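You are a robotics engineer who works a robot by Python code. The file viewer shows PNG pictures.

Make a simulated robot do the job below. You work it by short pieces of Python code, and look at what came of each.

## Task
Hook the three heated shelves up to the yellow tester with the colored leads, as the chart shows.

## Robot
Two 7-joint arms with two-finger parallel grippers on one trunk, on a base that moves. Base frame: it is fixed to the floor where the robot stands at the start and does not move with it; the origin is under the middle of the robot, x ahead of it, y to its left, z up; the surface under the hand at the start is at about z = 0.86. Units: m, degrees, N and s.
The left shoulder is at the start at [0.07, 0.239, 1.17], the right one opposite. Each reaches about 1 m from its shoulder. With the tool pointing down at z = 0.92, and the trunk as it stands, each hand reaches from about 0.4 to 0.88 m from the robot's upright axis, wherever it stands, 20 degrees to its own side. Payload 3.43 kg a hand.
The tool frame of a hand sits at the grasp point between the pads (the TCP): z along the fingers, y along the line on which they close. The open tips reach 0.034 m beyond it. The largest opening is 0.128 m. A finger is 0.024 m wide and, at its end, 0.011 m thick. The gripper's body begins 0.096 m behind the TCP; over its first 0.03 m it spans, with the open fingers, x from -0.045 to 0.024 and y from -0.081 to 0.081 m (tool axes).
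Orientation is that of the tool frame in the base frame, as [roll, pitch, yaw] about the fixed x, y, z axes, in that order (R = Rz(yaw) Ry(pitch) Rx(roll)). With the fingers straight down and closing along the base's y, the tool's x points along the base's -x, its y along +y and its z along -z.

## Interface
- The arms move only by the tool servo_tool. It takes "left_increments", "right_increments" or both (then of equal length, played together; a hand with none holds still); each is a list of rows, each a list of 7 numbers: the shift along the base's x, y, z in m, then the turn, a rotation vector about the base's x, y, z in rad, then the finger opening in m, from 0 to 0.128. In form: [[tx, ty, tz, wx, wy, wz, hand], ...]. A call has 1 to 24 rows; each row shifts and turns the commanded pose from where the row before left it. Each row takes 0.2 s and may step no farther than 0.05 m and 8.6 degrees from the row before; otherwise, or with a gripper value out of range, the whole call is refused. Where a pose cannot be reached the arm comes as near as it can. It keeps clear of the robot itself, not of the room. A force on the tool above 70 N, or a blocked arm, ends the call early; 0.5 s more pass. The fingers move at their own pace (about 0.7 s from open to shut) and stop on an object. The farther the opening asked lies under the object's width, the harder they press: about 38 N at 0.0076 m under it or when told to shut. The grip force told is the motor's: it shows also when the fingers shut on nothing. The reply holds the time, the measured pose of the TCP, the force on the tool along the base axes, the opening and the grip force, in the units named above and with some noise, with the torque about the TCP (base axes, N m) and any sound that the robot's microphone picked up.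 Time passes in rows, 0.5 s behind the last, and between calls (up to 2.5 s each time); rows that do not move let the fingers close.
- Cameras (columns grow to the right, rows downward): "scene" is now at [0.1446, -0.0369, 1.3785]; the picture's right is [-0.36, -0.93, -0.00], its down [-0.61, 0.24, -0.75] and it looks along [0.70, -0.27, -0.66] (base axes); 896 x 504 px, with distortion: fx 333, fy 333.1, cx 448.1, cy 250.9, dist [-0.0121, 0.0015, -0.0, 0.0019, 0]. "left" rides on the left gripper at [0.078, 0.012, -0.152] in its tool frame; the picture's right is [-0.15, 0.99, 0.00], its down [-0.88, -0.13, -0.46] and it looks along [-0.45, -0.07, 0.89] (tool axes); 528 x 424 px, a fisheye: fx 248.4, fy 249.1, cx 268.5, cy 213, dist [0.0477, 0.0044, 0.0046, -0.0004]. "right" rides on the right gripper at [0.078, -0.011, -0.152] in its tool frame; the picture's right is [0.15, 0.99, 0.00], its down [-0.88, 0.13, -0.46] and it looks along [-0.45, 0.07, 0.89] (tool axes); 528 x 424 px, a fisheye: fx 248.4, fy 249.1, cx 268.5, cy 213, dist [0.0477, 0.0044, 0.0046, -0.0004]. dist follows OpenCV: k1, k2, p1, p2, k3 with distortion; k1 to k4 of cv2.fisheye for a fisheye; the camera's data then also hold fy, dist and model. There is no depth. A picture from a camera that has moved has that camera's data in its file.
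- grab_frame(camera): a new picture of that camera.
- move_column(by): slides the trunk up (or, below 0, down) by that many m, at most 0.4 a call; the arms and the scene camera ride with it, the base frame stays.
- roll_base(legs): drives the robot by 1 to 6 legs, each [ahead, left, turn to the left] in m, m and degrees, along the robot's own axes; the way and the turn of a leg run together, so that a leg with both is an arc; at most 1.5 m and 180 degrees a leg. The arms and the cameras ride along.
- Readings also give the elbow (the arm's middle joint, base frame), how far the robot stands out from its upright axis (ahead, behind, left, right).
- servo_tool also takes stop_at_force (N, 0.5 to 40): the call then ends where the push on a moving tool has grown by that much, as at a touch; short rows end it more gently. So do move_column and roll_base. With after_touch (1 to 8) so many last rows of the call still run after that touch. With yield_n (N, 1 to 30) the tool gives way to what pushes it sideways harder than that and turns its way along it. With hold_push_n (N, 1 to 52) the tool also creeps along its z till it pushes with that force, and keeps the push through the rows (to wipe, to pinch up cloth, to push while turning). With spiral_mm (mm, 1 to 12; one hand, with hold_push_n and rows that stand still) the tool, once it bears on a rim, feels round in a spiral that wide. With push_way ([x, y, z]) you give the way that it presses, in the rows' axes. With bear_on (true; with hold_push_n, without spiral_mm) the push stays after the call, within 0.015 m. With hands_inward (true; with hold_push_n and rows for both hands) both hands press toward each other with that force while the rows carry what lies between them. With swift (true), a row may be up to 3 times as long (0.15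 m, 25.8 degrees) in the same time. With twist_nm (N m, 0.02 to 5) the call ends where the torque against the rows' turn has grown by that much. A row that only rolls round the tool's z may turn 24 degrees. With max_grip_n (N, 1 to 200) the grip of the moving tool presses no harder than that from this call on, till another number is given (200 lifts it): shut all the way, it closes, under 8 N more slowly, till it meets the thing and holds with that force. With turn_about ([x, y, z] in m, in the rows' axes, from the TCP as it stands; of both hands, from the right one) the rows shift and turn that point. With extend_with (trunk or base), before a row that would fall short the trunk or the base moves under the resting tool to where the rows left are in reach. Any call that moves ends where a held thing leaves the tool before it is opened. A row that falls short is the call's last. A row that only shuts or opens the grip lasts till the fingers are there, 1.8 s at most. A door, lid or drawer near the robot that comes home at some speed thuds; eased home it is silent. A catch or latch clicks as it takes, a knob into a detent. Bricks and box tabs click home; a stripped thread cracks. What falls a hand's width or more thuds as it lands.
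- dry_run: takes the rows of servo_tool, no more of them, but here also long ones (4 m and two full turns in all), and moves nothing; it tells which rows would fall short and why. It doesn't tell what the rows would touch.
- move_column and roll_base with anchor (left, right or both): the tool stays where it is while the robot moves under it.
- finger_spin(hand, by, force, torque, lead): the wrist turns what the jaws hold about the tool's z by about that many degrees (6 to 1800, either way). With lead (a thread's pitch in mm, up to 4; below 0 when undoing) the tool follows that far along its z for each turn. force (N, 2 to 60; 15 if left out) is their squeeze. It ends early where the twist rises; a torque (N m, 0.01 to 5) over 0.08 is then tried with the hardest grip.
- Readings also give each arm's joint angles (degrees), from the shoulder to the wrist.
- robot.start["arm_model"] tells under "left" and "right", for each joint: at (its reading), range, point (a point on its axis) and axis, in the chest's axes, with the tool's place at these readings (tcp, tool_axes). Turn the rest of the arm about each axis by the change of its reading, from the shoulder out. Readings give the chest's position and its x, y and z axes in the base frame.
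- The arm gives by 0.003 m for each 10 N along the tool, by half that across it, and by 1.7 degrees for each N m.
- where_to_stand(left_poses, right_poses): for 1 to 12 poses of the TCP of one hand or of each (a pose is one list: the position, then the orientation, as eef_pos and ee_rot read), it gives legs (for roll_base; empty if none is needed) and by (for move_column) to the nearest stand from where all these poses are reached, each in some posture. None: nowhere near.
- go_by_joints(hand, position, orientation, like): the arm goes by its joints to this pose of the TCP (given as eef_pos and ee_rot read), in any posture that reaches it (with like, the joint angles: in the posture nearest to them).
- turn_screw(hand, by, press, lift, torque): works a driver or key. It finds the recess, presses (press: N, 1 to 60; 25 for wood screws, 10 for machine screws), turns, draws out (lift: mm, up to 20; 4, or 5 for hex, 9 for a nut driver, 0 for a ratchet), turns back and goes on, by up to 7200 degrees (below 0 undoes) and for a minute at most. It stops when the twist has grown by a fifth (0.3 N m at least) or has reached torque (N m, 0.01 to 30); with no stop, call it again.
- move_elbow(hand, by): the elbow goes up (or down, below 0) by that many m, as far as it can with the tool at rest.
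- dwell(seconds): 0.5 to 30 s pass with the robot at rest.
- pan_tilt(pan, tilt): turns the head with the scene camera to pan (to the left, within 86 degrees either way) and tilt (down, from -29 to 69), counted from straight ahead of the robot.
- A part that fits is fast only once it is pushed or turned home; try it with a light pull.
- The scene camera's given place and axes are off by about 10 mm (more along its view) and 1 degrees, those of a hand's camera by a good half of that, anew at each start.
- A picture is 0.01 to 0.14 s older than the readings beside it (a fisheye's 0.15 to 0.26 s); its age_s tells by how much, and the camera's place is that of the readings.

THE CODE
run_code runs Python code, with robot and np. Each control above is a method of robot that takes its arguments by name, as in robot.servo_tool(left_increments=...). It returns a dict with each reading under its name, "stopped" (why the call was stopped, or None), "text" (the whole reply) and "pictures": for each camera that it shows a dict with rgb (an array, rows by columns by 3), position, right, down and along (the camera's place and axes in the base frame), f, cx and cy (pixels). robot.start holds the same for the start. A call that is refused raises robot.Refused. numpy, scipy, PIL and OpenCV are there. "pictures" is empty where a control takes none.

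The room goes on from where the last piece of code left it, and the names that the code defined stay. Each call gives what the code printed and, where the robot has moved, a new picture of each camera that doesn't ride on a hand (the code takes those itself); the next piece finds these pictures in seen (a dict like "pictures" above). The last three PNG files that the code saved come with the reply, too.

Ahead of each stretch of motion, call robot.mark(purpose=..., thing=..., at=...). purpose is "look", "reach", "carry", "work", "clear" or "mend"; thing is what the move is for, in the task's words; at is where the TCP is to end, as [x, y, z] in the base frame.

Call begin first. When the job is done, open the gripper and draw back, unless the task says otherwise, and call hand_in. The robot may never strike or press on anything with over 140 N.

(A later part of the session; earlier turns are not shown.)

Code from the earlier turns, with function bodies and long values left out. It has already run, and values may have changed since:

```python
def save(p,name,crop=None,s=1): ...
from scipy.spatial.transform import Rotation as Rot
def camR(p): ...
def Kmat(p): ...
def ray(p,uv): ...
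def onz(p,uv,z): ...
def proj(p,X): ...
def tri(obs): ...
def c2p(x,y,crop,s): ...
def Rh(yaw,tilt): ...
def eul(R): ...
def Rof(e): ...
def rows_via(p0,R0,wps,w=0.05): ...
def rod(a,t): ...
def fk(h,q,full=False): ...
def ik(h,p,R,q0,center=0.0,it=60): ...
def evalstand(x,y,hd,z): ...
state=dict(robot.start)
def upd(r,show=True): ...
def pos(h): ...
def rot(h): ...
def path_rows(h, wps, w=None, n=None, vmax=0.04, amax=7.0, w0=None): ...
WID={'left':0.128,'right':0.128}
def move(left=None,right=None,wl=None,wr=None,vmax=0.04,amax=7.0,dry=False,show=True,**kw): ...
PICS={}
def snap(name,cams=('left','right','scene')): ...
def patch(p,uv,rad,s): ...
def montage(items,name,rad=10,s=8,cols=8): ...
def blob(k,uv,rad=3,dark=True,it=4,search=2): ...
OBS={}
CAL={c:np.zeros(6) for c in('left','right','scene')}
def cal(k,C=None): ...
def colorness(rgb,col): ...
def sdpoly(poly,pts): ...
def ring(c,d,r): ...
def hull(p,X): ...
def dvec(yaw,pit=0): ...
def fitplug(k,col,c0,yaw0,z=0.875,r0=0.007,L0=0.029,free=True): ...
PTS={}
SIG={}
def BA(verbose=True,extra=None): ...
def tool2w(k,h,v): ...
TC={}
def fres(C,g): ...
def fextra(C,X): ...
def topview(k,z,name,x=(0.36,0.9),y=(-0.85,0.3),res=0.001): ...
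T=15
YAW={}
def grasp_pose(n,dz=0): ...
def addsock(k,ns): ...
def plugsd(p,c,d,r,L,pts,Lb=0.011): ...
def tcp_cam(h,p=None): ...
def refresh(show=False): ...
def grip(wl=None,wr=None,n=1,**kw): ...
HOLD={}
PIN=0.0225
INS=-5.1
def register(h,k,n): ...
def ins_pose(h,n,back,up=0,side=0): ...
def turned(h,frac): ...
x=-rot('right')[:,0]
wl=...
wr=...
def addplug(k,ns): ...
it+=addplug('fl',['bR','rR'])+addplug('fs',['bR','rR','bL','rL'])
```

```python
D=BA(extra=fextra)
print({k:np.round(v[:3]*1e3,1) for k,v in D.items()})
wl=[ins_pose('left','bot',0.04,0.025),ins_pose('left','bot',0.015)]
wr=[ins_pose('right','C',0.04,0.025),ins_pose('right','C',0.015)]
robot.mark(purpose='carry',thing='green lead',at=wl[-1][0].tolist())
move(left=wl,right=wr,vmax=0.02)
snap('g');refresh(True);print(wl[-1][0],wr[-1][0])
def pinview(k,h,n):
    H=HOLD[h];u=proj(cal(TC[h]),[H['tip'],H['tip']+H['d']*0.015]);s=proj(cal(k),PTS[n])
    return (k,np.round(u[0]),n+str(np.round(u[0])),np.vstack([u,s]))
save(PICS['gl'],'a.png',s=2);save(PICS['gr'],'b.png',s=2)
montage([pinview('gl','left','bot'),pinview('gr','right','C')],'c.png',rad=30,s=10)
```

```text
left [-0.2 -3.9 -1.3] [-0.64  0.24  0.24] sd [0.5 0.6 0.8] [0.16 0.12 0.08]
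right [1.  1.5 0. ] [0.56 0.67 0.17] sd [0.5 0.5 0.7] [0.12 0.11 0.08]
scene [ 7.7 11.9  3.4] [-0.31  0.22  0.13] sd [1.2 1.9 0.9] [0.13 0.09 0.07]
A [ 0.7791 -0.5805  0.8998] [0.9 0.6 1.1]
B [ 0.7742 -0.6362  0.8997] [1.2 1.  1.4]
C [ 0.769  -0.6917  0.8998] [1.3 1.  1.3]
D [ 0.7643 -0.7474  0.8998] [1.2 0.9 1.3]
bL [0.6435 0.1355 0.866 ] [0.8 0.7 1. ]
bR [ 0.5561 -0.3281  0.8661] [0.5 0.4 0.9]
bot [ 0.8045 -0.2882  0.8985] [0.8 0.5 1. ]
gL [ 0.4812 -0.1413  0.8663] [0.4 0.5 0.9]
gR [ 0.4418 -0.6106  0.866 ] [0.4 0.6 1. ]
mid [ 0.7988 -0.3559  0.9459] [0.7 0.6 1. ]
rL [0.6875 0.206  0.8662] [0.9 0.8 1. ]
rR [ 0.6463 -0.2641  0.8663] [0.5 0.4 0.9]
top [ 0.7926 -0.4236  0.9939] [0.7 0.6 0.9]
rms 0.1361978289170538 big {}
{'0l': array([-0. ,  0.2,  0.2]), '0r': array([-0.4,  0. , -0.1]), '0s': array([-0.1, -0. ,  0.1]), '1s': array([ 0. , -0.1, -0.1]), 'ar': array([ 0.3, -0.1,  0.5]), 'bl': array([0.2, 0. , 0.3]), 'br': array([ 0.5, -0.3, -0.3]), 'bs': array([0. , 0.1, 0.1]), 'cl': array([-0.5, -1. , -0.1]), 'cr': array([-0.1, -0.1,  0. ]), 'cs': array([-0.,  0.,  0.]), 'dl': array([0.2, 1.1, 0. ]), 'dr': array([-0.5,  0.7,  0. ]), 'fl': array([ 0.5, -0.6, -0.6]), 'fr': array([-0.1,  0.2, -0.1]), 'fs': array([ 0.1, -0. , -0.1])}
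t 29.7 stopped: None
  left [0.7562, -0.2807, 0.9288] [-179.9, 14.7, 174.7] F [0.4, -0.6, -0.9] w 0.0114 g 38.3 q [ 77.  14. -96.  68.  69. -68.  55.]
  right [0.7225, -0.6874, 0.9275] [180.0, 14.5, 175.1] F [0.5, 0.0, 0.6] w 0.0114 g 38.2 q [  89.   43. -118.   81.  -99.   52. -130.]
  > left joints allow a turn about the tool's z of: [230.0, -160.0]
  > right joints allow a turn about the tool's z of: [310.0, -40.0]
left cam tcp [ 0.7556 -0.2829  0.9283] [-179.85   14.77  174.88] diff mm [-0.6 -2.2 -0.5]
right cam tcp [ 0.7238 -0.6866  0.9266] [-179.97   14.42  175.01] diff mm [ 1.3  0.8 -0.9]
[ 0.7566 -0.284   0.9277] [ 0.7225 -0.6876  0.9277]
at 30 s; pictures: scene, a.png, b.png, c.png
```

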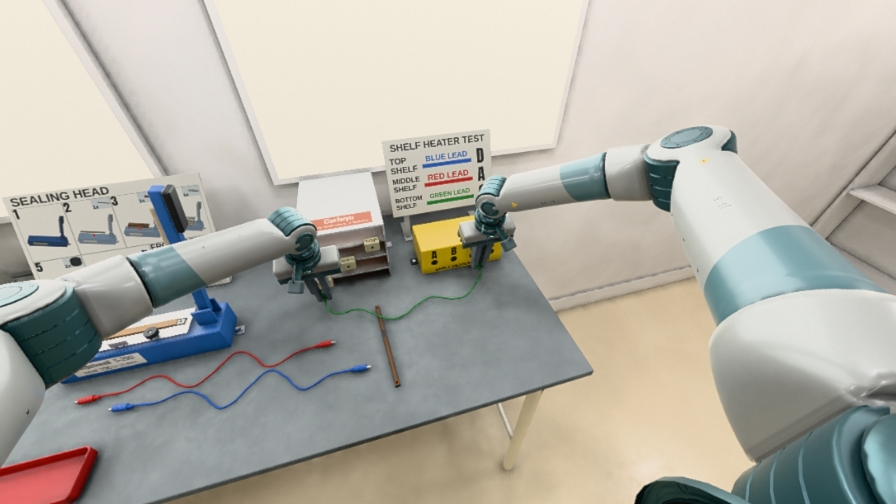

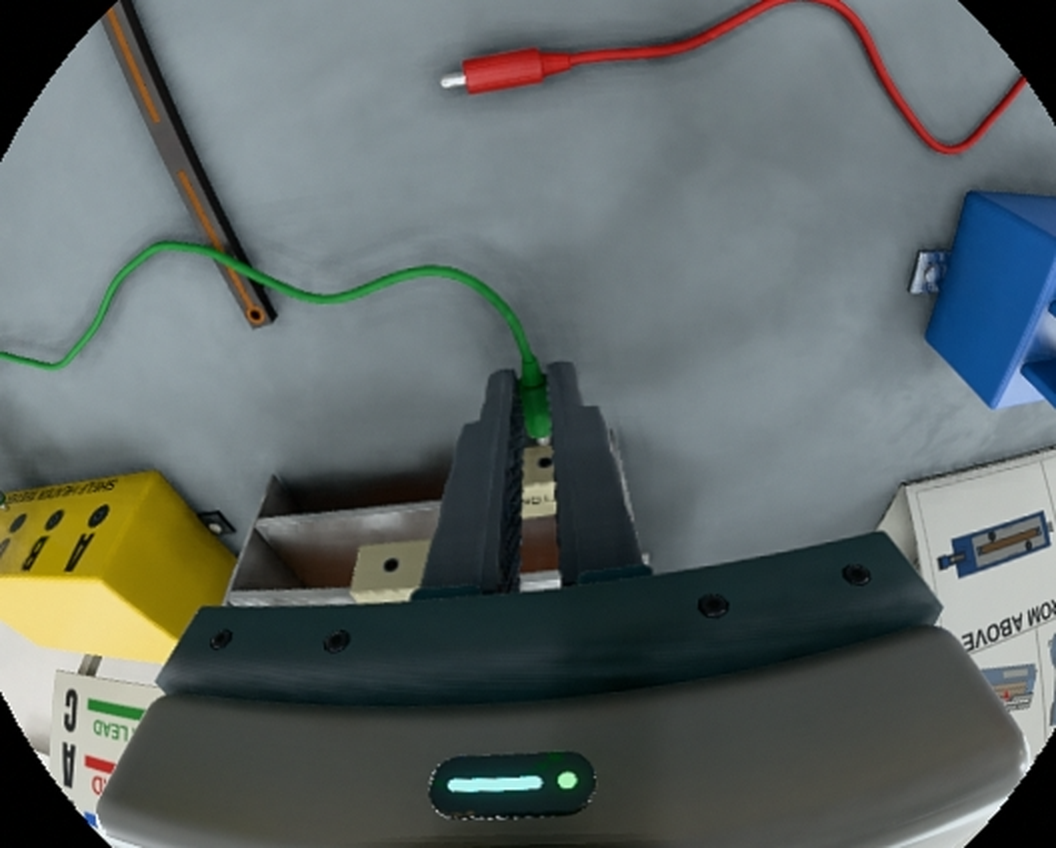

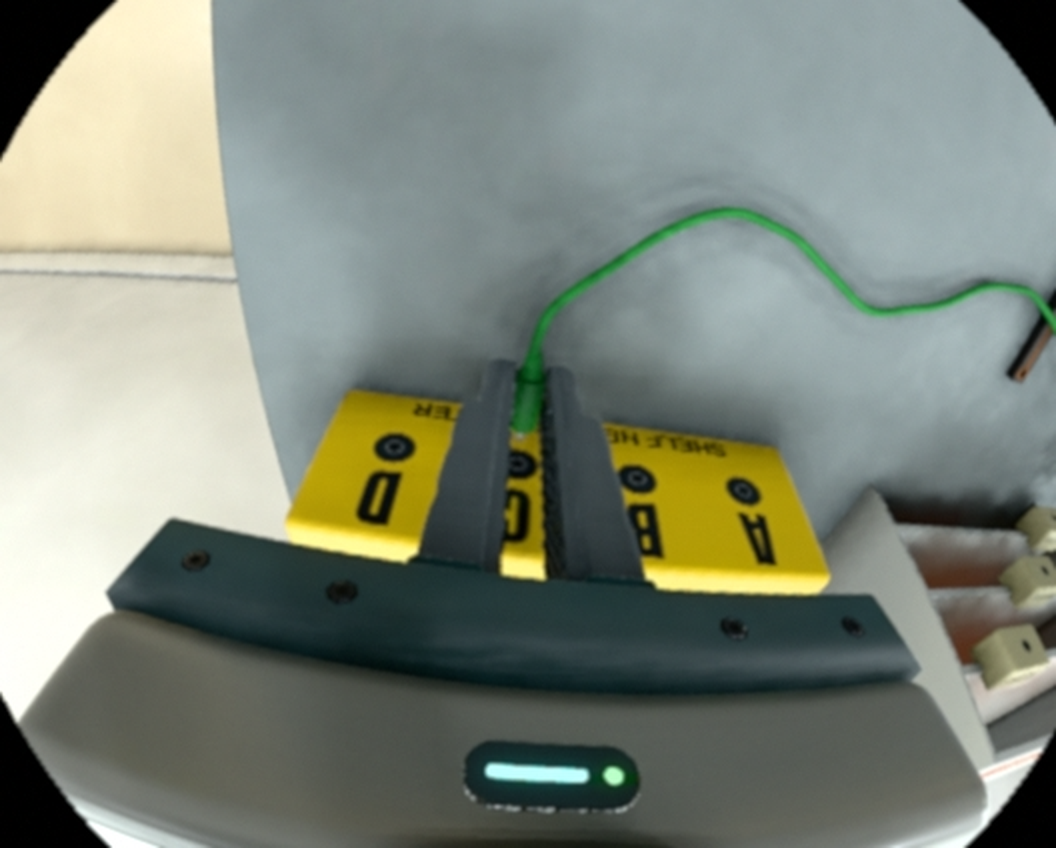

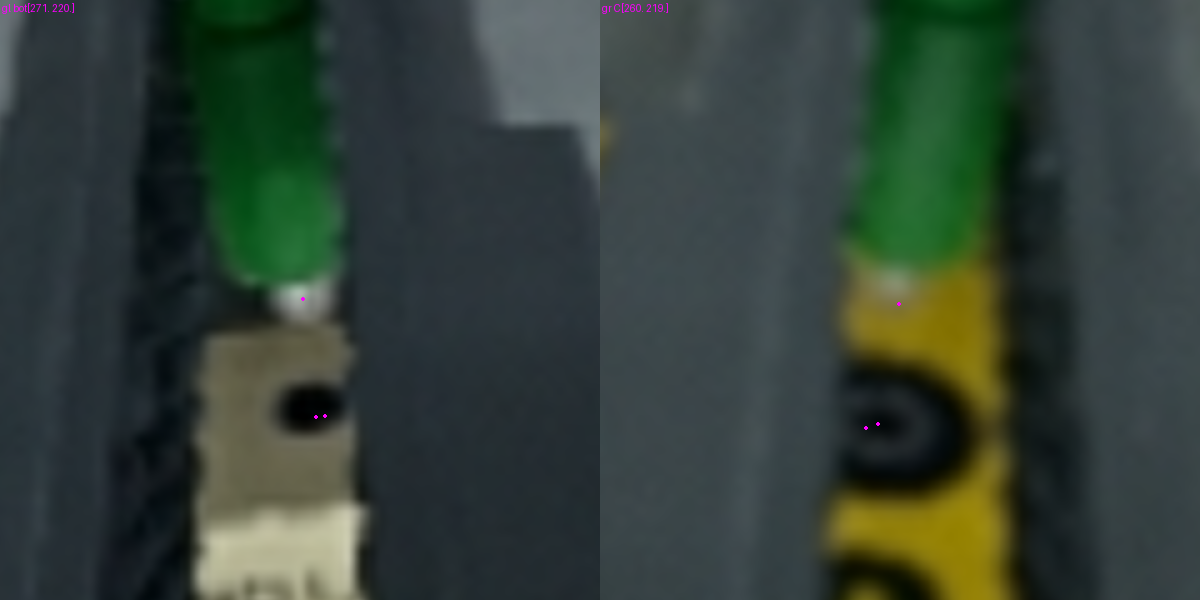

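```python
it=addsock('gl',['bot','mid','A','B'])+addsock('gr',['A','B','D','top'])+addplug('gl',['rR'])
OBS[('bot','gl')]=blob('gl',(272,231),4.2,search=0)
OBS[('C','gr')]=blob('gr',(257.7,231.5),3.0,search=0);SIG[('C','gr')]=0.7
OBS[('B','gr')]=blob('gr',OBS[('B','gr')],3.0,search=0);SIG[('B','gr')]=0.7
montage([(k,OBS[(n,k)],n) for n,k in OBS if k in('gl','gr')],'a.png',rad=14,s=8,cols=5)
D=BA(extra=fextra)
def calD(k):
    c=PICS[k]['cam'];return cal(k,{c:CAL[c]+D.get(k,0)})
def tcpD(h,k):
    p=calD(k);t=cal(TC[h]);R=camR(p)@camR(t).T;return p['position']-R@t['position'],R
def register(h,k,n):
    P,R=tcpD(h,k);ct=(PTS[n]-P)@R
    x=-R[:,0].copy();x[2]=0;x/=np.linalg.norm(x);d=x@R
    print(h,'centre in tool',np.round(ct*1e3,1),'tcp',P);ct[1]=0
    HOLD[h]=dict(c=ct,d=d,tip=ct+d*PIN,R=R,yaw=np.degrees(np.arctan2(x[1],x[0])))
register('left','dl','gL');register('right','dr','gR')
def offs(h,k,n):
    P,R=tcpD(h,k);v=PTS[n]-(P+R@HOLD[h]['tip']);d=R@HOLD[h]['d']
    print(h,n,'hole from tip: ahead,left,up mm',np.round(np.array([v@dvec(INS),v@dvec(INS+90),v[2]])*1e3,1),'plug yaw,pitch',np.round([np.degrees(np.arctan2(d[1],d[0])),np.degrees(np.arcsin(d[2]))],1));return v
vL=offs('left','gl','bot');vR=offs('right','gr','C')
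montage([pinview('gl','left','bot'),pinview('gr','right','C')],'c.png',rad=30,s=10)
```

```text
bot gl [ 0.74 -1.09]
mid gl [-0.1  -0.94]
A gl [0.16 0.28]
B gl [0.18 0.34]
A gr [0.59 0.07]
B gr [1.01 0.02]
D gr [ 1.91 -0.04]
top gr [-0.39 -0.42]
rR gl [ 0.3 -1.3  1.2] -94.1
left [-0.3 -3.9 -1.6] [-0.66  0.28  0.3 ] sd [0.4 0.6 0.7] [0.15 0.1  0.07]
right [ 1.   1.5 -0.1] [0.57 0.68 0.15] sd [0.5 0.5 0.7] [0.11 0.1  0.07]
scene [ 7.9 12.1  3.4] [-0.3   0.21  0.12] sd [1.2 1.8 0.9] [0.13 0.09 0.07]
A [ 0.779  -0.5803  0.8998] [0.6 0.5 0.8]
B [ 0.7738 -0.6358  0.8998] [0.8 0.6 0.9]
C [ 0.7686 -0.6912  0.8999] [1.  0.7 1. ]
D [ 0.764  -0.7467  0.9   ] [1.1 0.8 1.1]
bL [0.6435 0.1357 0.8656] [0.7 0.7 0.9]
bR [ 0.5561 -0.3281  0.8657] [0.4 0.4 0.9]
bot [ 0.8043 -0.2881  0.8982] [0.7 0.4 0.9]
gL [ 0.4811 -0.1412  0.8659] [0.4 0.5 0.8]
gR [ 0.4418 -0.6107  0.8656] [0.4 0.6 0.9]
mid [ 0.7987 -0.3558  0.9456] [0.6 0.5 0.8]
rL [0.6875 0.2063 0.8657] [0.8 0.8 0.9]
rR [ 0.6465 -0.2643  0.8658] [0.4 0.3 0.8]
top [ 0.7927 -0.4237  0.9936] [0.5 0.5 0.7]
rms 0.1520639459396464 big {}
left centre in tool [-4.5  0.6 33.8] tcp [ 0.4809 -0.1541  0.8975]
right centre in tool [-3.3  0.1 32.2] tcp [ 0.4425 -0.5992  0.8959]
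left bot hole from tip: ahead,left,up mm [13.5 -1.3  0.7] plug yaw,pitch [-5.3  0.2]
right C hole from tip: ahead,left,up mm [11.6  0.1  3.6] plug yaw,pitch [-5.  -0.6]
at 30 s; pictures: a.png, c.png
```

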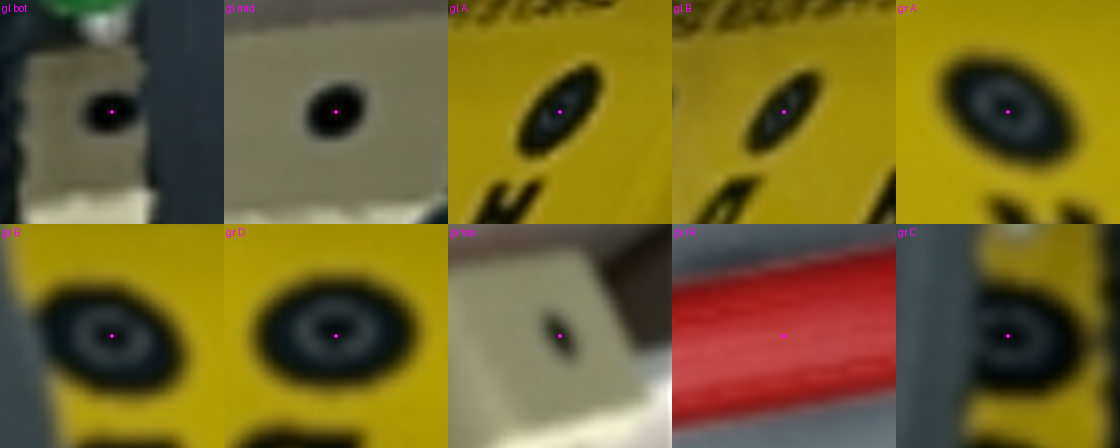

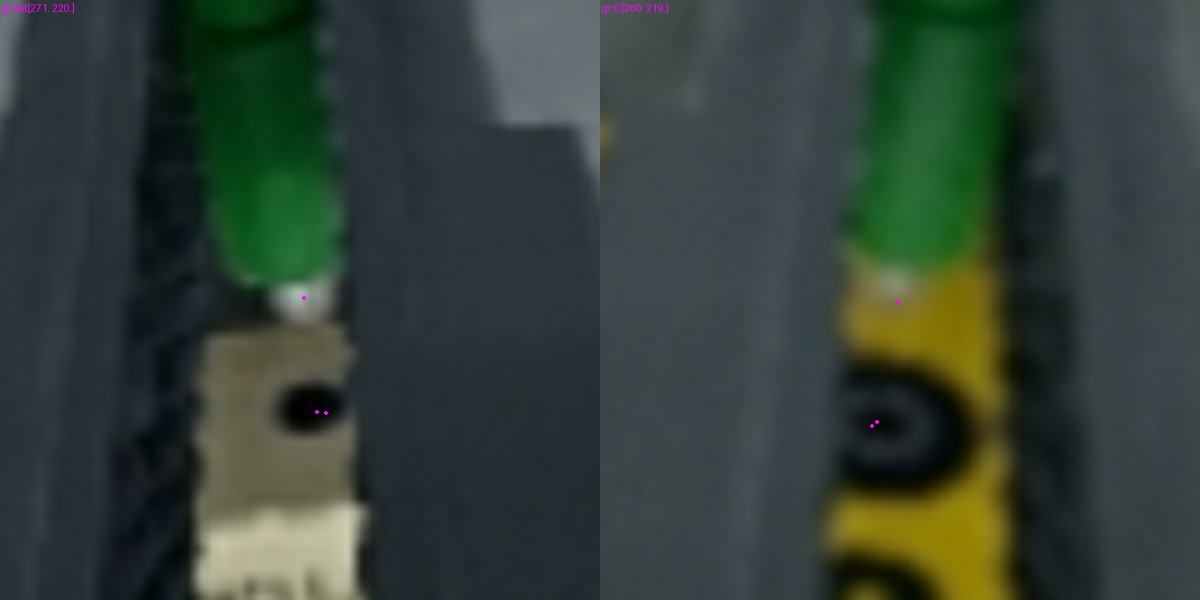

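```python
def insert(h,v,extra=0.012,F=12,pre=0.004):
    d=dvec(INS);a=v-d*pre;n1=max(2,int(np.ceil(np.linalg.norm(a)/0.003)));lat=a-d*(a@d)
    wts=np.linspace(1.6,0.4,n1);wts/=wts.sum()
    rows=[[*(d*(a@d)/n1+lat*wts[i]),0,0,0,0.0] for i in range(n1)]
    n2=min(24-n1,int(round((pre+extra)/0.001)));rows+=[[*(d*(pre+extra)/n2),0,0,0,0.0]]*n2
    p0=pos(h)
    r=upd(robot.servo_tool(**{h+'_increments':[[float(x) for x in r] for r in rows]},stop_at_force=F))
    refresh();m=pos(h)-p0-v
    print('tip past the face: depth,left,up mm',np.round(np.array([m@d,m@dvec(INS+90),m[2]])*1e3,1),'torque',state[h+'_ft_torque']);return r
robot.mark(purpose='work',thing='green lead into the bottom shelf',at=(pos('left')+vL+dvec(INS)*0.0095).tolist())
insert('left',vL)
snap('h',('left',))
montage([pinview('hl','left','bot')],'a.png',rad=40,s=10)
```

```text
t 34.4 stopped: stopped in row 20 (left hand): the force on the tool changed by as much as was asked; the commanded pose now lies on the row's line, as far along as the tool got
  left [0.775, -0.2859, 0.9295] [179.8, 14.2, 175.2] F [-2.9, 1.5, 0.1] w 0.0114 g 38.5 q [ 77.  11. -95.  62.  71. -68.  51.]
  right [0.7228, -0.6872, 0.9274] [-179.9, 14.5, 175.0] F [0.3, 0.2, 0.3] w 0.0114 g 37.5 q [  89.   43. -118.   82.  -99.   52. -130.]
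  > left joints allow a turn about the tool's z of: [220.0, -130.0]
  > stopped in row 20 (left hand): the force on the tool changed by as much as was asked; the commanded pose now lies on the row's line, as far along as the tool got
tip past the face: depth,left,up mm [ 5.7  0.5 -0.8] torque [0.03, 0.09, 0.01]
at 35 s; pictures: scene, a.png
```

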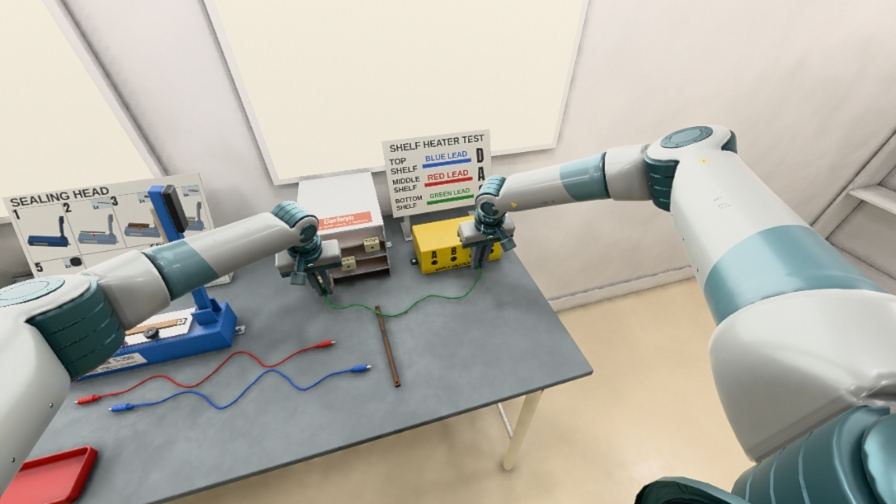

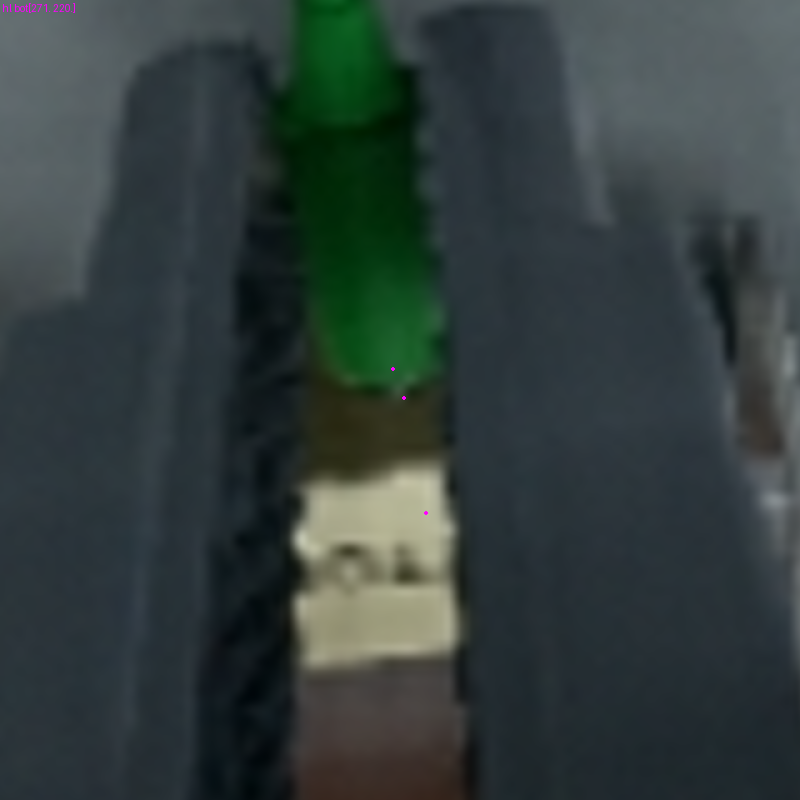

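```python
def depth(h,n):
    refresh();v=pos(h)+rot(h)@HOLD[h]['tip']-PTS[n]
    print('tip past the face: depth,left,up mm',np.round(np.array([v@dvec(INS),v@dvec(INS+90),v[2]])*1e3,1),'torque',state[h+'_ft_torque'])
def push(h,n,dist,F,step=0.0008,still=0):
    k=min(24-still,int(np.ceil(abs(dist)/step)));rows=[[*(dvec(INS)*dist/k),0,0,0,0.0]]*k+[[0]*7]*still
    r=upd(robot.servo_tool(**{h+'_increments':[[float(x) for x in r] for r in rows]},stop_at_force=F));depth(h,n);return r
depth('left','bot')
push('left','bot',0.012,26)
snap('i',('left','right'))
montage([pinview('il','left','bot')],'a.png',rad=40,s=10)
```

```text
tip past the face: depth,left,up mm [ 5.4  0.4 -1.9] torque [0.03, 0.09, 0.01]
t 37.8 stopped: None
  left [0.7784, -0.2863, 0.9296] [179.6, 13.3, 175.2] F [-21.6, 4.9, 3.0] w 0.0114 g 37.7 q [ 77.   9. -94.  58.  72. -68.  48.]
  right [0.7207, -0.6846, 0.9286] [-179.9, 14.6, 175.1] F [-0.4, 0.2, -0.4] w 0.0114 g 37.5 q [  89.   43. -118.   81.  -99.   52. -130.]
  > left joints allow a turn about the tool's z of: [220.0, -130.0]
  > heard: snap
tip past the face: depth,left,up mm [10.2 -0.2 -1.2] torque [0.16, 0.48, 0.11]
at 38 s; pictures: scene, a.png
```

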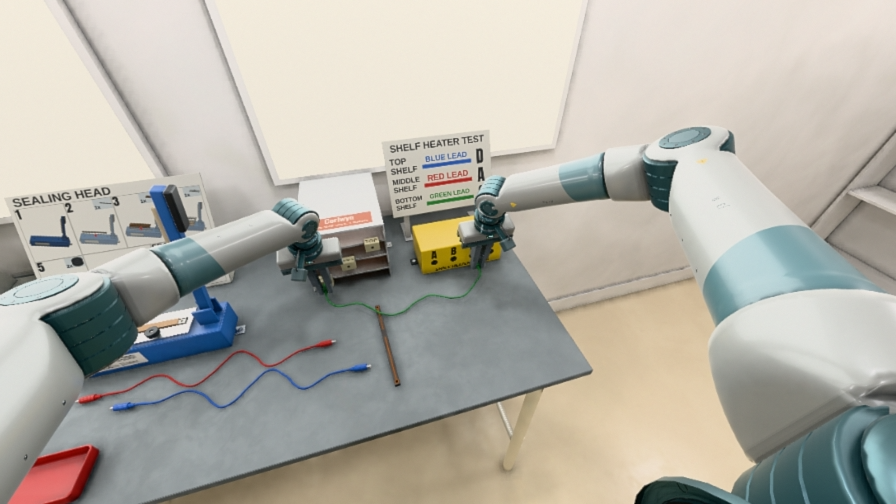

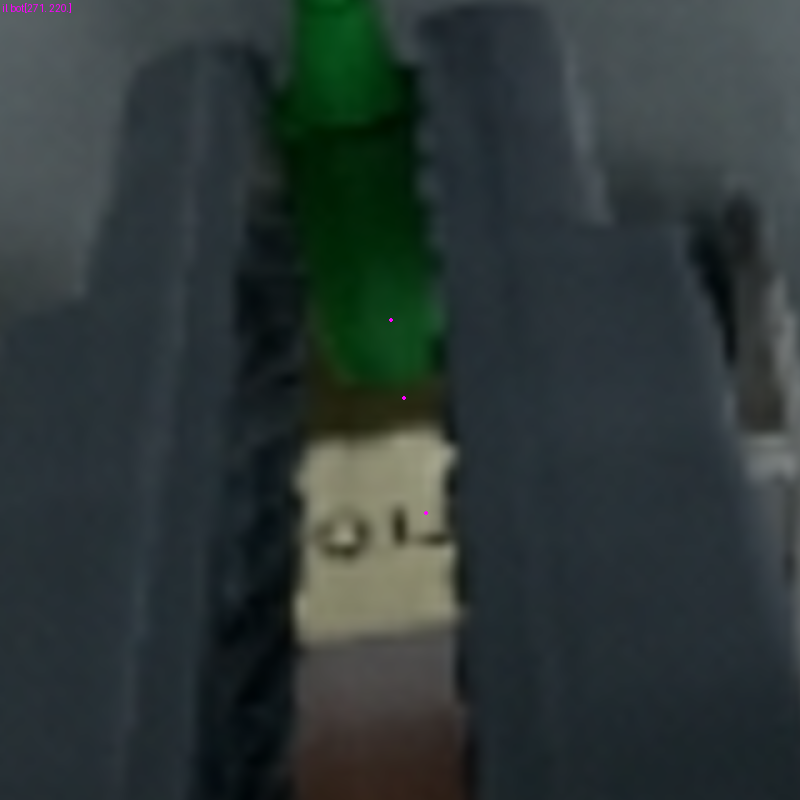

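```python
def axF(h): return float(np.array(state[h+'_contact_force'])@dvec(INS))
def shift(h,dist,k=3,still=2):
    rows=[[*(dvec(INS)*dist/k),0,0,0,0.0]]*k+[[0]*7]*still
    return upd(robot.servo_tool(**{h+'_increments':[[float(x) for x in r] for r in rows]}),show=False)
robot.mark(purpose='work',thing='green lead in the bottom shelf: light pull',at=(pos('left')-dvec(INS)*0.002).tolist())
f0=axF('left');r=shift('left',-0.004,still=0);f1=axF('left');print(f0,f1);depth('left','bot')
k=(f1-f0)/0.004
if f1<0:
    r=shift('left',-min(0.007,(4-f1)/k),k=4);print(r['text']);depth('left','bot')
```

```text
-21.95006906751819 -14.878177503101721
tip past the face: depth,left,up mm [ 8.9 -1.2 -1.7] torque [0.15, 0.3, 0.09]
time_s: 40.4
left_eef_pos: [0.7792, -0.2848, 0.9289]
left_ee_rot: [179.8, 14.5, 175.1]
left_contact_force: [1.7, 2.2, 0.6]
left_mean force: [0.68, 2.76, 0.47]
left_ft_torque: [0.11, -0.01, 0.03]
left_width: 0.0114
left_gripper_force: 37.9
left_joint angles: [76.8, 10.6, -94.7, 61.0, 70.0, -67.9, 50.7]
left_elbow: [0.4832, -0.0414, 1.2374]
right_eef_pos: [0.7223, -0.6872, 0.9274]
right_ee_rot: [-179.9, 14.5, 175.0]
right_contact_force: [-0.6, 0.0, -0.2]
right_mean force: [0.28, -0.21, 0.02]
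right_ft_torque: [0.0, -0.01, -0.01]
right_width: 0.0114
right_gripper_force: 38.1
right_joint angles: [89.1, 42.9, -117.8, 81.6, -99.0, 51.6, -130.1]
right_elbow: [0.4042, -0.837, 1.3175]
left joints allow a turn about the tool's z of: [220.0, -130.0]
trunk travel left (down, up): [-0.818, 0.122]
robot x, y, heading: [-0.0015, -0.3288, 0.2]
stands out: [0.799, 0.299, 0.362, 0.596]
chest position: [0.0079, -0.3293, 1.3387]
chest axes: [[1.0, -0.0005, -0.0052], [0.0005, 1.0, 0.0009], [0.0052, -0.0009, 1.0]]
head pan, tilt: [-21.2, 40.8]
tip past the face: depth,left,up mm [ 8.9 -0.6 -1.7] torque [0.11, -0.01, 0.03]
at 41 s; pictures: scene
```

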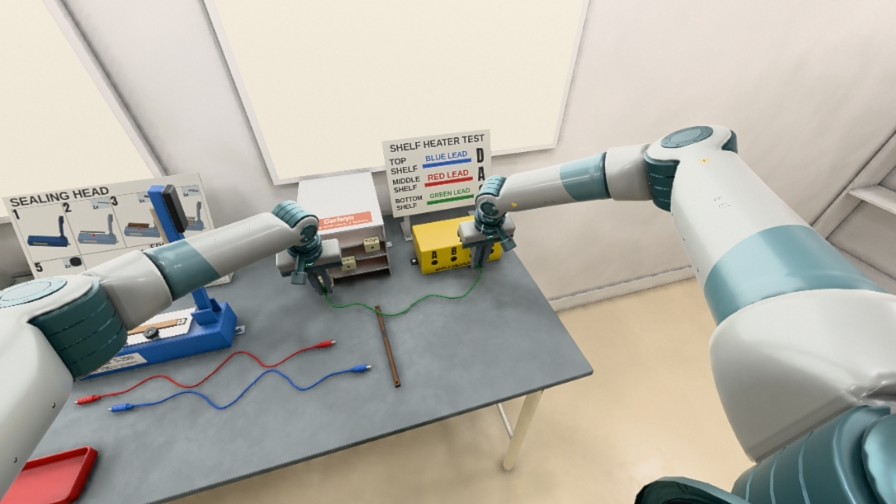

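```python
r=shift('left',-0.002,k=2,still=3);print(r['left_mean force'],[l for l in r['text'].split('\n') if 'heard' in l]);depth('left','bot')
snap('j',('left','right'))
montage([pinview('jl','left','bot'),pinview('jr','right','C')],'a.png',rad=30,s=10)
it=addsock('jr',['A','D','top']);D=BA(False,extra=fextra);register('right','dr','gR');vR=offs('right','jr','C');offs('right','gr','C');print(pos('right'))
```

```text
[7.55, 0.73, -2.48] []
tip past the face: depth,left,up mm [ 9.4 -0.1 -2. ] torque [0.03, -0.2, 0.04]
A jr [-0.98 -0.18]
D jr [-0.37  0.35]
top jr [-0.85 -0.19]
rms 0.15202125356820398 big {}
right centre in tool [-3.3  0.1 32.3] tcp [ 0.4425 -0.5992  0.8959]
right C hole from tip: ahead,left,up mm [11.3 -0.8  4.1] plug yaw,pitch [-5.  -0.6]
right C hole from tip: ahead,left,up mm [11.6  0.1  3.6] plug yaw,pitch [-5.  -0.6]
[ 0.7243 -0.687   0.9263]
at 42 s; pictures: scene, a.png
```

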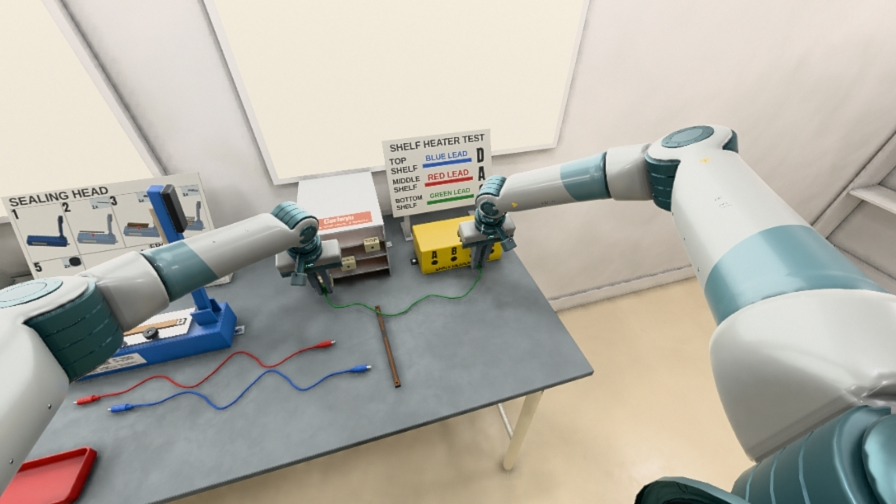

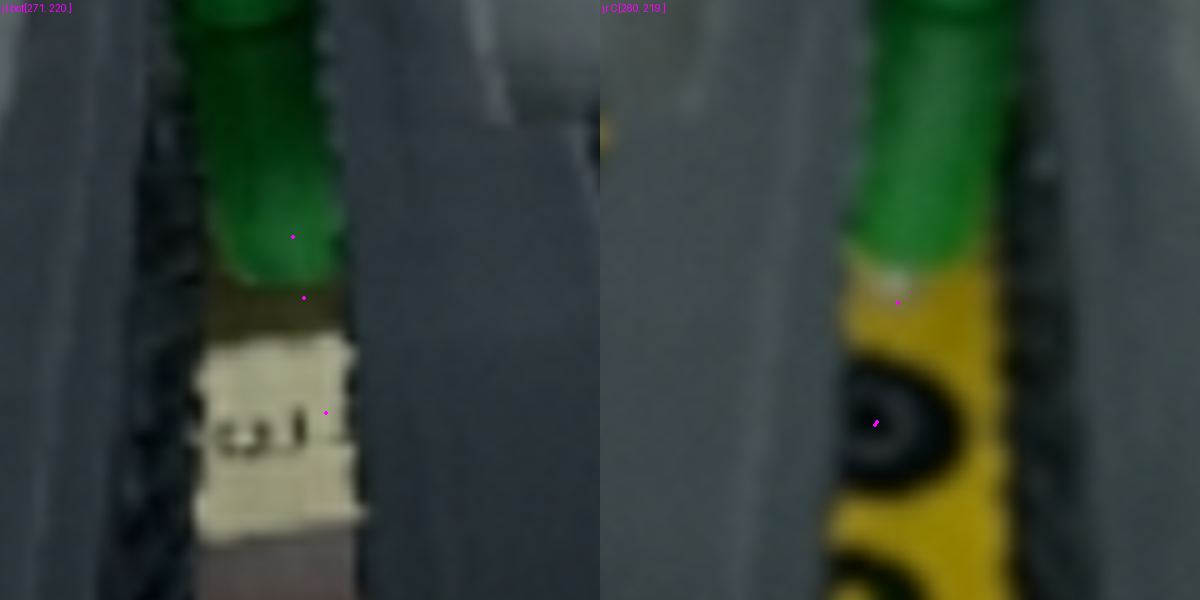

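```python
it=addsock('jl',['A','B'])+addplug('jl',['rR'])+addsock('hl',['A','B'])+addplug('hl',['rR'])
montage(it,'b.png',rad=14,s=6)
D=BA(False,extra=fextra);register('left','dl','gL');offs('left','jl','bot');offs('left','hl','bot');offs('left','gl','bot')
robot.mark(purpose='clear',thing='green lead',at=pos('left').tolist())
d=dvec(INS)
r=upd(robot.servo_tool(left_increments=[[*map(float,d*0.0015),0,0,0,0.0],[0,0,0,0,0,0,0.032]]));WID['left']=0.032
snap('k',('left','right'))
montage([('kl',np.array([268,215]),'')],'a.png',rad=45,s=8)
it=addsock('kr',['A','D','top']);D=BA(False,extra=fextra);register('right','dr','gR');vR=offs('right','kr','C')
```

```text
A jl [-0.1   0.24]
B jl [0.06 0.24]
rR jl [ 0.5 -0.4  1.8] -94.3
A hl [0.23 0.5 ]
B hl [0.42 0.48]
rR hl [0.1 0.3 1.8] -94.0
rms 0.1506016518550023 big {}
left centre in tool [-4.5  0.6 33.8] tcp [ 0.4809 -0.1541  0.8975]
left bot hole from tip: ahead,left,up mm [-8.9 -0.2  2. ] plug yaw,pitch [-4.7  0.3]
left bot hole from tip: ahead,left,up mm [-5.2  0.1  2. ] plug yaw,pitch [-4.9 -0.6]
left bot hole from tip: ahead,left,up mm [13.6 -1.4  0.7] plug yaw,pitch [-5.2  0.2]
t 43.3 stopped: None
  left [0.777, -0.2846, 0.9291] [179.7, 14.5, 174.7] F [0.0, 0.0, 0.0] w 0.0314 g 0.1 q [ 77.  11. -95.  62.  70. -68.  50.]
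  right [0.7222, -0.6871, 0.9275] [180.0, 14.5, 175.0] F [0.2, -0.1, 0.3] w 0.0114 g 37.9 q [  89.   43. -118.   82.  -99.   52. -130.]
  > left joints allow a turn about the tool's z of: [220.0, -130.0]
A kr [0.69 1.09]
D kr [0.22 0.9 ]
top kr [0.52 1.1 ]
rms 0.14907573143194583 big {}
right centre in tool [-3.2  0.2 32.2] tcp [ 0.4426 -0.5993  0.8959]
right C hole from tip: ahead,left,up mm [12.5 -1.   2.8] plug yaw,pitch [-5.1 -0.6]
at 43 s; pictures: scene, b.png, a.png
```

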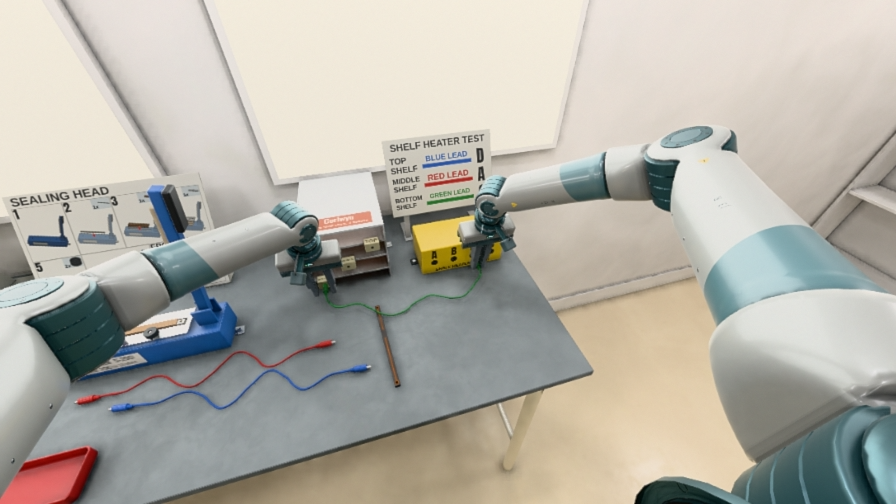

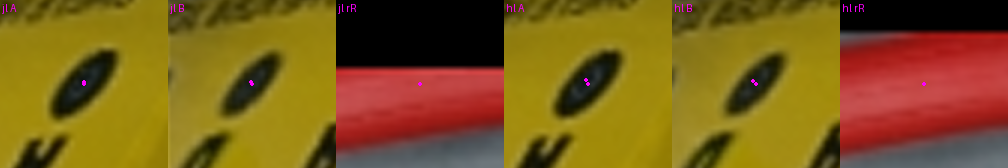

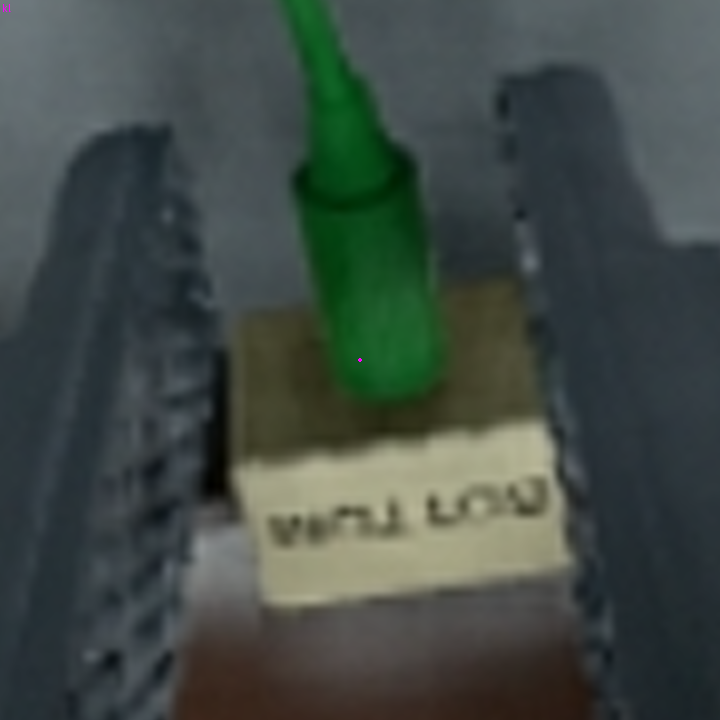

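```python
del OBS[('rR','jl')],OBS[('rR','hl')]
v=dvec(INS)*0.0123+dvec(INS+90)*(-0.0008)+[0,0,0.0015]
refresh()
robot.mark(purpose='work',thing='green lead into socket C',at=(pos('right')+v+dvec(INS)*0.009).tolist())
insert('right',v);depth('right','C')
snap('l',('right',))
montage([pinview('lr','right','C')],'a.png',rad=40,s=10)
```

```text
t 47.7 stopped: stopped in row 19 (right hand): the force on the tool changed by as much as was asked; the commanded pose now lies on the row's line, as far along as the tool got
  left [0.7762, -0.2851, 0.9287] [179.7, 14.4, 174.7] F [1.1, 0.3, 0.4] w 0.0314 g 0.1 q [ 77.  11. -95.  62.  70. -68.  50.]
  right [0.7417, -0.6899, 0.9302] [-179.8, 14.1, 175.2] F [-3.3, 0.9, 1.3] w 0.0114 g 37.7 q [  88.   41. -117.   77.  -96.   52. -134.]
  > right joints allow a turn about the tool's z of: [310.0, -30.0]
  > stopped in row 19 (right hand): the force on the tool changed by as much as was asked; the commanded pose now lies on the row's line, as far along as the tool got
tip past the face: depth,left,up mm [ 5.1 -0.1 -0.2] torque [0.04, 0.03, 0.01]
tip past the face: depth,left,up mm [ 4.9  0.5 -1. ] torque [0.04, 0.03, 0.01]
at 48 s; pictures: scene, a.png
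```

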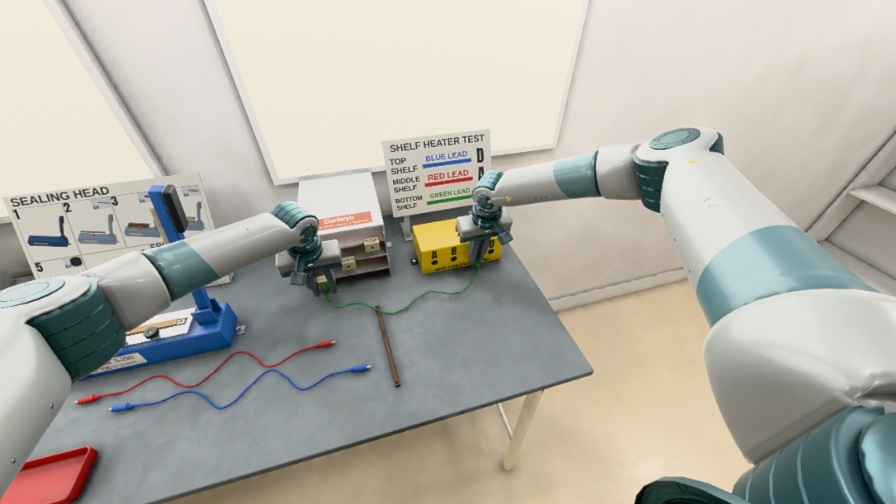

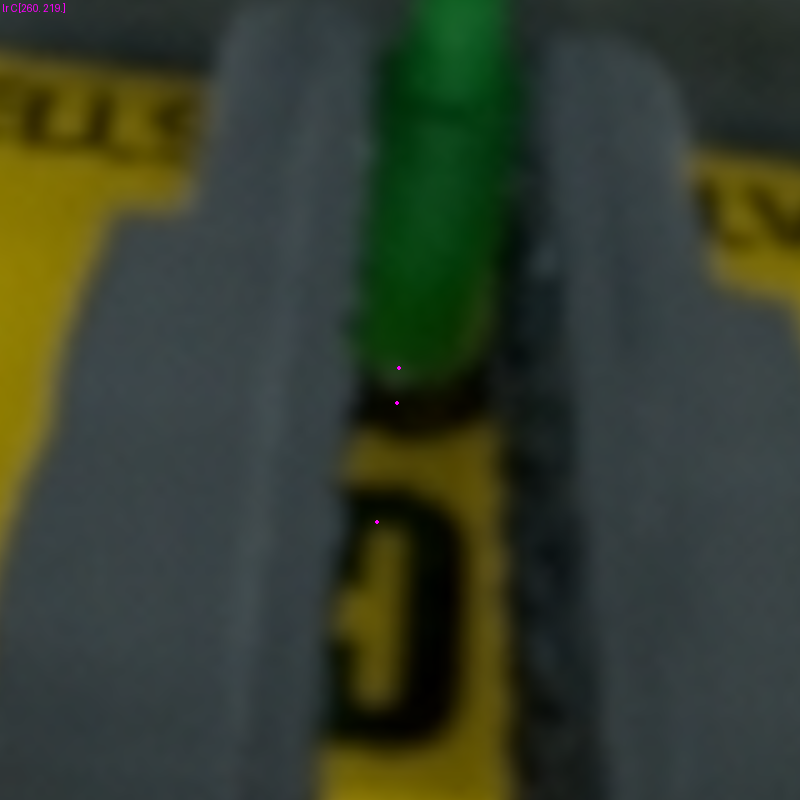

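```python
def heard(r): return [l for l in r['text'].split('\n') if 'heard' in l]
def pulltest(h,n,thing):
    robot.mark(purpose='work',thing=thing+': light pull',at=(pos(h)-dvec(INS)*0.001).tolist())
    f0=axF(h);dist=(-f0)/2100+0.0012
    r=shift(h,-dist,k=5,still=3);f=np.array(r[h+'_mean force'])@dvec(INS);print('from',round(f0,1),'back',round(dist*1e3,1),'pull',r[h+'_mean force'],heard(r));depth(h,n)
    if f<2.5:
        r=shift(h,-min(0.004,(4-f)/3000),k=2,still=3);print('pull',r[h+'_mean force'],heard(r));depth(h,n)
r=push('right','C',0.012,26)
if heard(r): pulltest('right','C','green lead in socket C')
snap('m',('right',))
montage([pinview('mr','right','C')],'a.png',rad=40,s=10)
```

```text
t 51.0 stopped: None
  left [0.7732, -0.2837, 0.931] [179.7, 14.5, 174.7] F [0.6, 0.0, -0.6] w 0.0314 g 0.0 q [ 77.  11. -95.  61.  70. -68.  50.]
  right [0.7451, -0.6889, 0.9299] [-179.7, 13.3, 175.3] F [-19.5, 3.5, 3.8] w 0.0114 g 38.3 q [  88.   40. -116.   74.  -94.   53. -137.]
  > right joints allow a turn about the tool's z of: [310.0, -30.0]
  > heard: snap
tip past the face: depth,left,up mm [ 9.6  0.5 -1. ] torque [0.12, 0.5, 0.01]
from -19.7 back 10.6 pull [0.84, 1.38, 1.02] []
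tip past the face: depth,left,up mm [ 9.1 -0.4 -1. ] torque [0.08, -0.01, 0.09]
pull [5.21, 1.99, 0.0] []
tip past the face: depth,left,up mm [ 8.4  0.6 -0.2] torque [0.09, -0.1, 0.03]
at 54 s; pictures: scene, a.png
```

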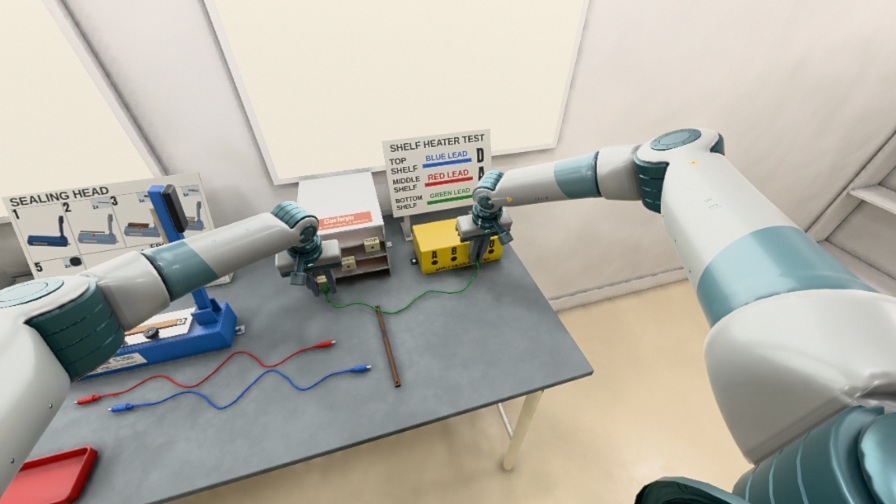

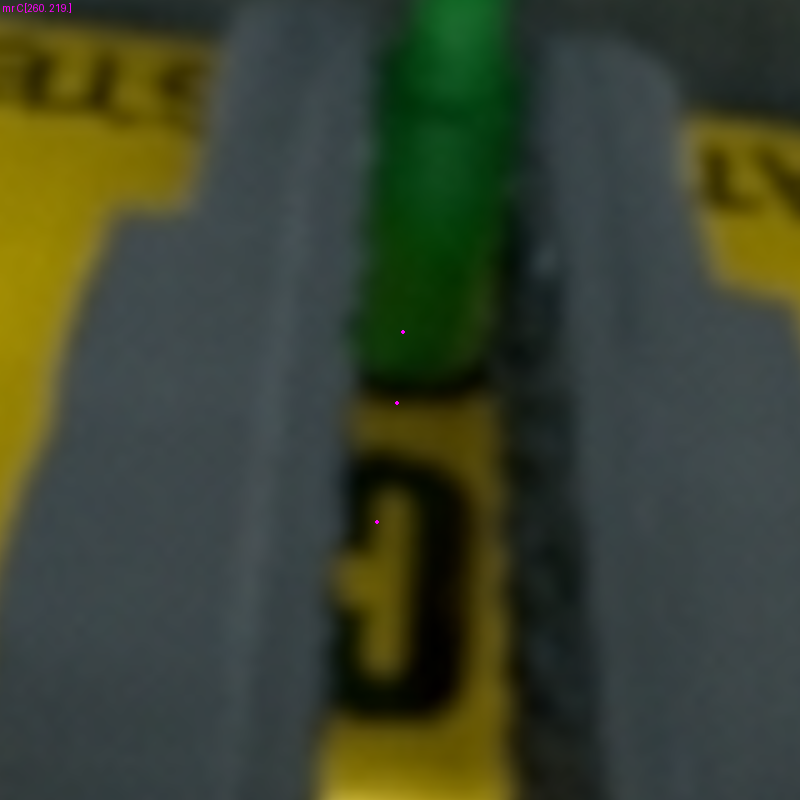

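```python
robot.mark(purpose='clear',thing='green lead',at=pos('right').tolist())
r=upd(robot.servo_tool(right_increments=[[*map(float,dvec(INS)*0.001),0,0,0,0.0],[0,0,0,0,0,0,0.032]]));WID['right']=0.032
snap('n',('right',));refresh()
YAW.update(rL=86.1,rR=-94.4,bL=79.0,bR=-100.1)
def grasp_pose(n,dz=0):
    p=PTS[n]-dvec(YAW[n])*0.0115;p[2]=0.897+dz;return (p,Rh(YAW[n],T))
def away(h,back=0.015,up=0.05): return (pos(h)-dvec(INS)*back+[0,0,up],rot(h))
wl=[away('left'),((0.62,-0.19,1.05),Rh(20,T)),((0.59,0.02,1.05),Rh(55,T)),((0.675,0.18,0.995),Rh(82,T)),grasp_pose('rL',0.025)]
wr=[away('right'),((0.67,-0.60,1.04),Rh(-30,T)),((0.645,-0.42,1.04),Rh(-65,T)),((0.647,-0.27,0.99),Rh(-91,T)),grasp_pose('rR',0.025)]
move(left=wl,right=wr,dry=True)
print(path_rows('left',wl),path_rows('right',wr))
montage([('nr',np.array([264,215]),'')],'a.png',rad=45,s=8)
```

```text
t 54.7 stopped: None
  left [0.776, -0.2849, 0.9295] [179.7, 14.4, 174.7] F [0.0, -0.3, 0.2] w 0.0314 g 0.0 q [ 77.  11. -95.  62.  70. -68.  50.]
  right [0.7432, -0.691, 0.9306] [179.7, 14.3, 174.8] F [0.0, 0.4, -0.8] w 0.0313 g 0.0 q [  88.   41. -116.   76.  -96.   52. -135.]
  > right joints allow a turn about the tool's z of: [310.0, -30.0]
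24 every row is in reach
24 21
at 55 s; pictures: scene, a.png
```

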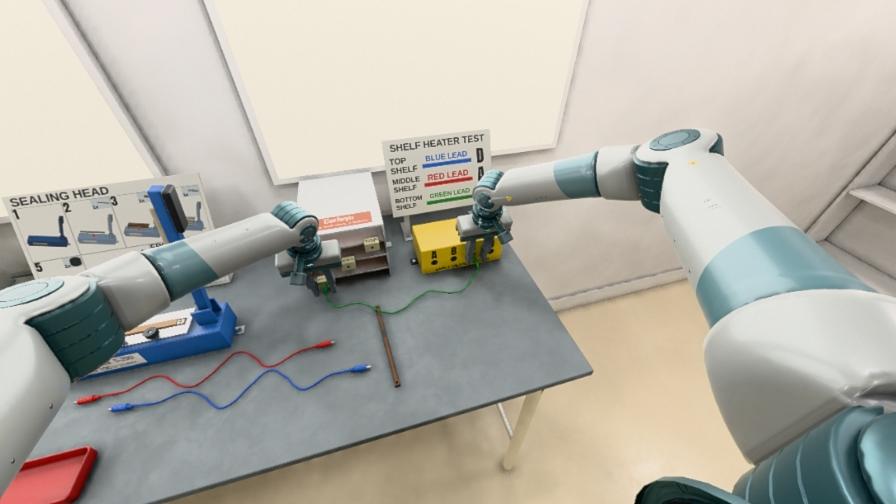

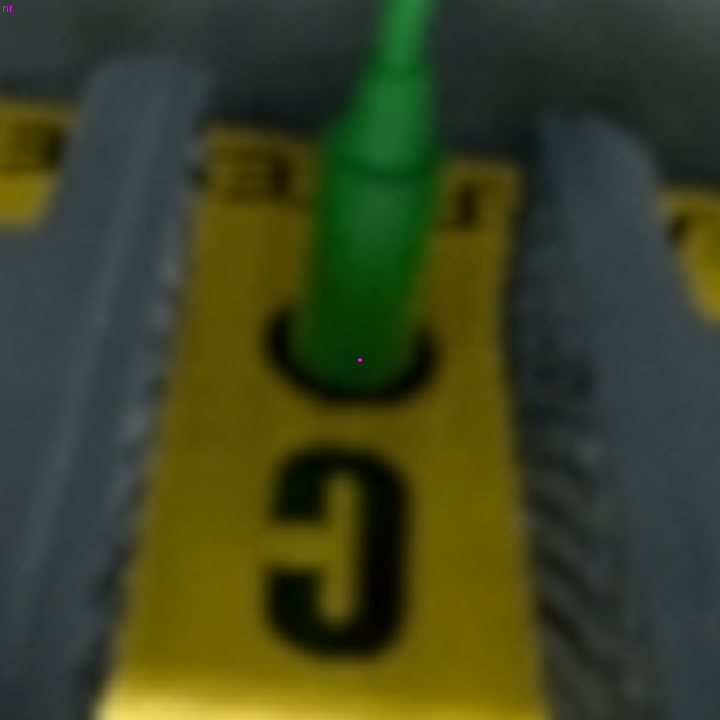

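```python
robot.mark(purpose='reach',thing='red lead',at=grasp_pose('rL')[0].tolist())
move(left=wl,right=wr,wl=0.034,wr=0.034)
snap('o');refresh(True);print(wl[-1][0],wr[-1][0])
save(PICS['ol'],'a.png',s=2);save(PICS['or'],'b.png',s=2)
```

```text
t 60.8 stopped: None
  left [0.6859, 0.1932, 0.9249] [-179.8, 15.2, -94.1] F [-0.1, -0.4, -0.6] w 0.0345 g 0.0 q [ 74.  49. -91.  69.  69. -78. 110.]
  right [0.645, -0.2515, 0.9244] [-179.7, 15.2, 85.9] F [0.8, 0.5, 0.4] w 0.0336 g 0.1 q [  82.  -10. -112.   54.  -90.   83.  -20.]
  > left joints allow a turn about the tool's z of: [280.0, -60.0]
  > right joints allow a turn about the tool's z of: [190.0, -150.0]
left cam tcp [0.6874 0.1949 0.9231] [-179.9    15.2   -94.13] diff mm [ 1.5  1.7 -1.8]
right cam tcp [ 0.647  -0.2497  0.9247] [-179.67   15.2    85.96] diff mm [2.  1.8 0.3]
[0.6867 0.1949 0.922 ] [ 0.6474 -0.2528  0.922 ]
at 61 s; pictures: scene, a.png, b.png
```

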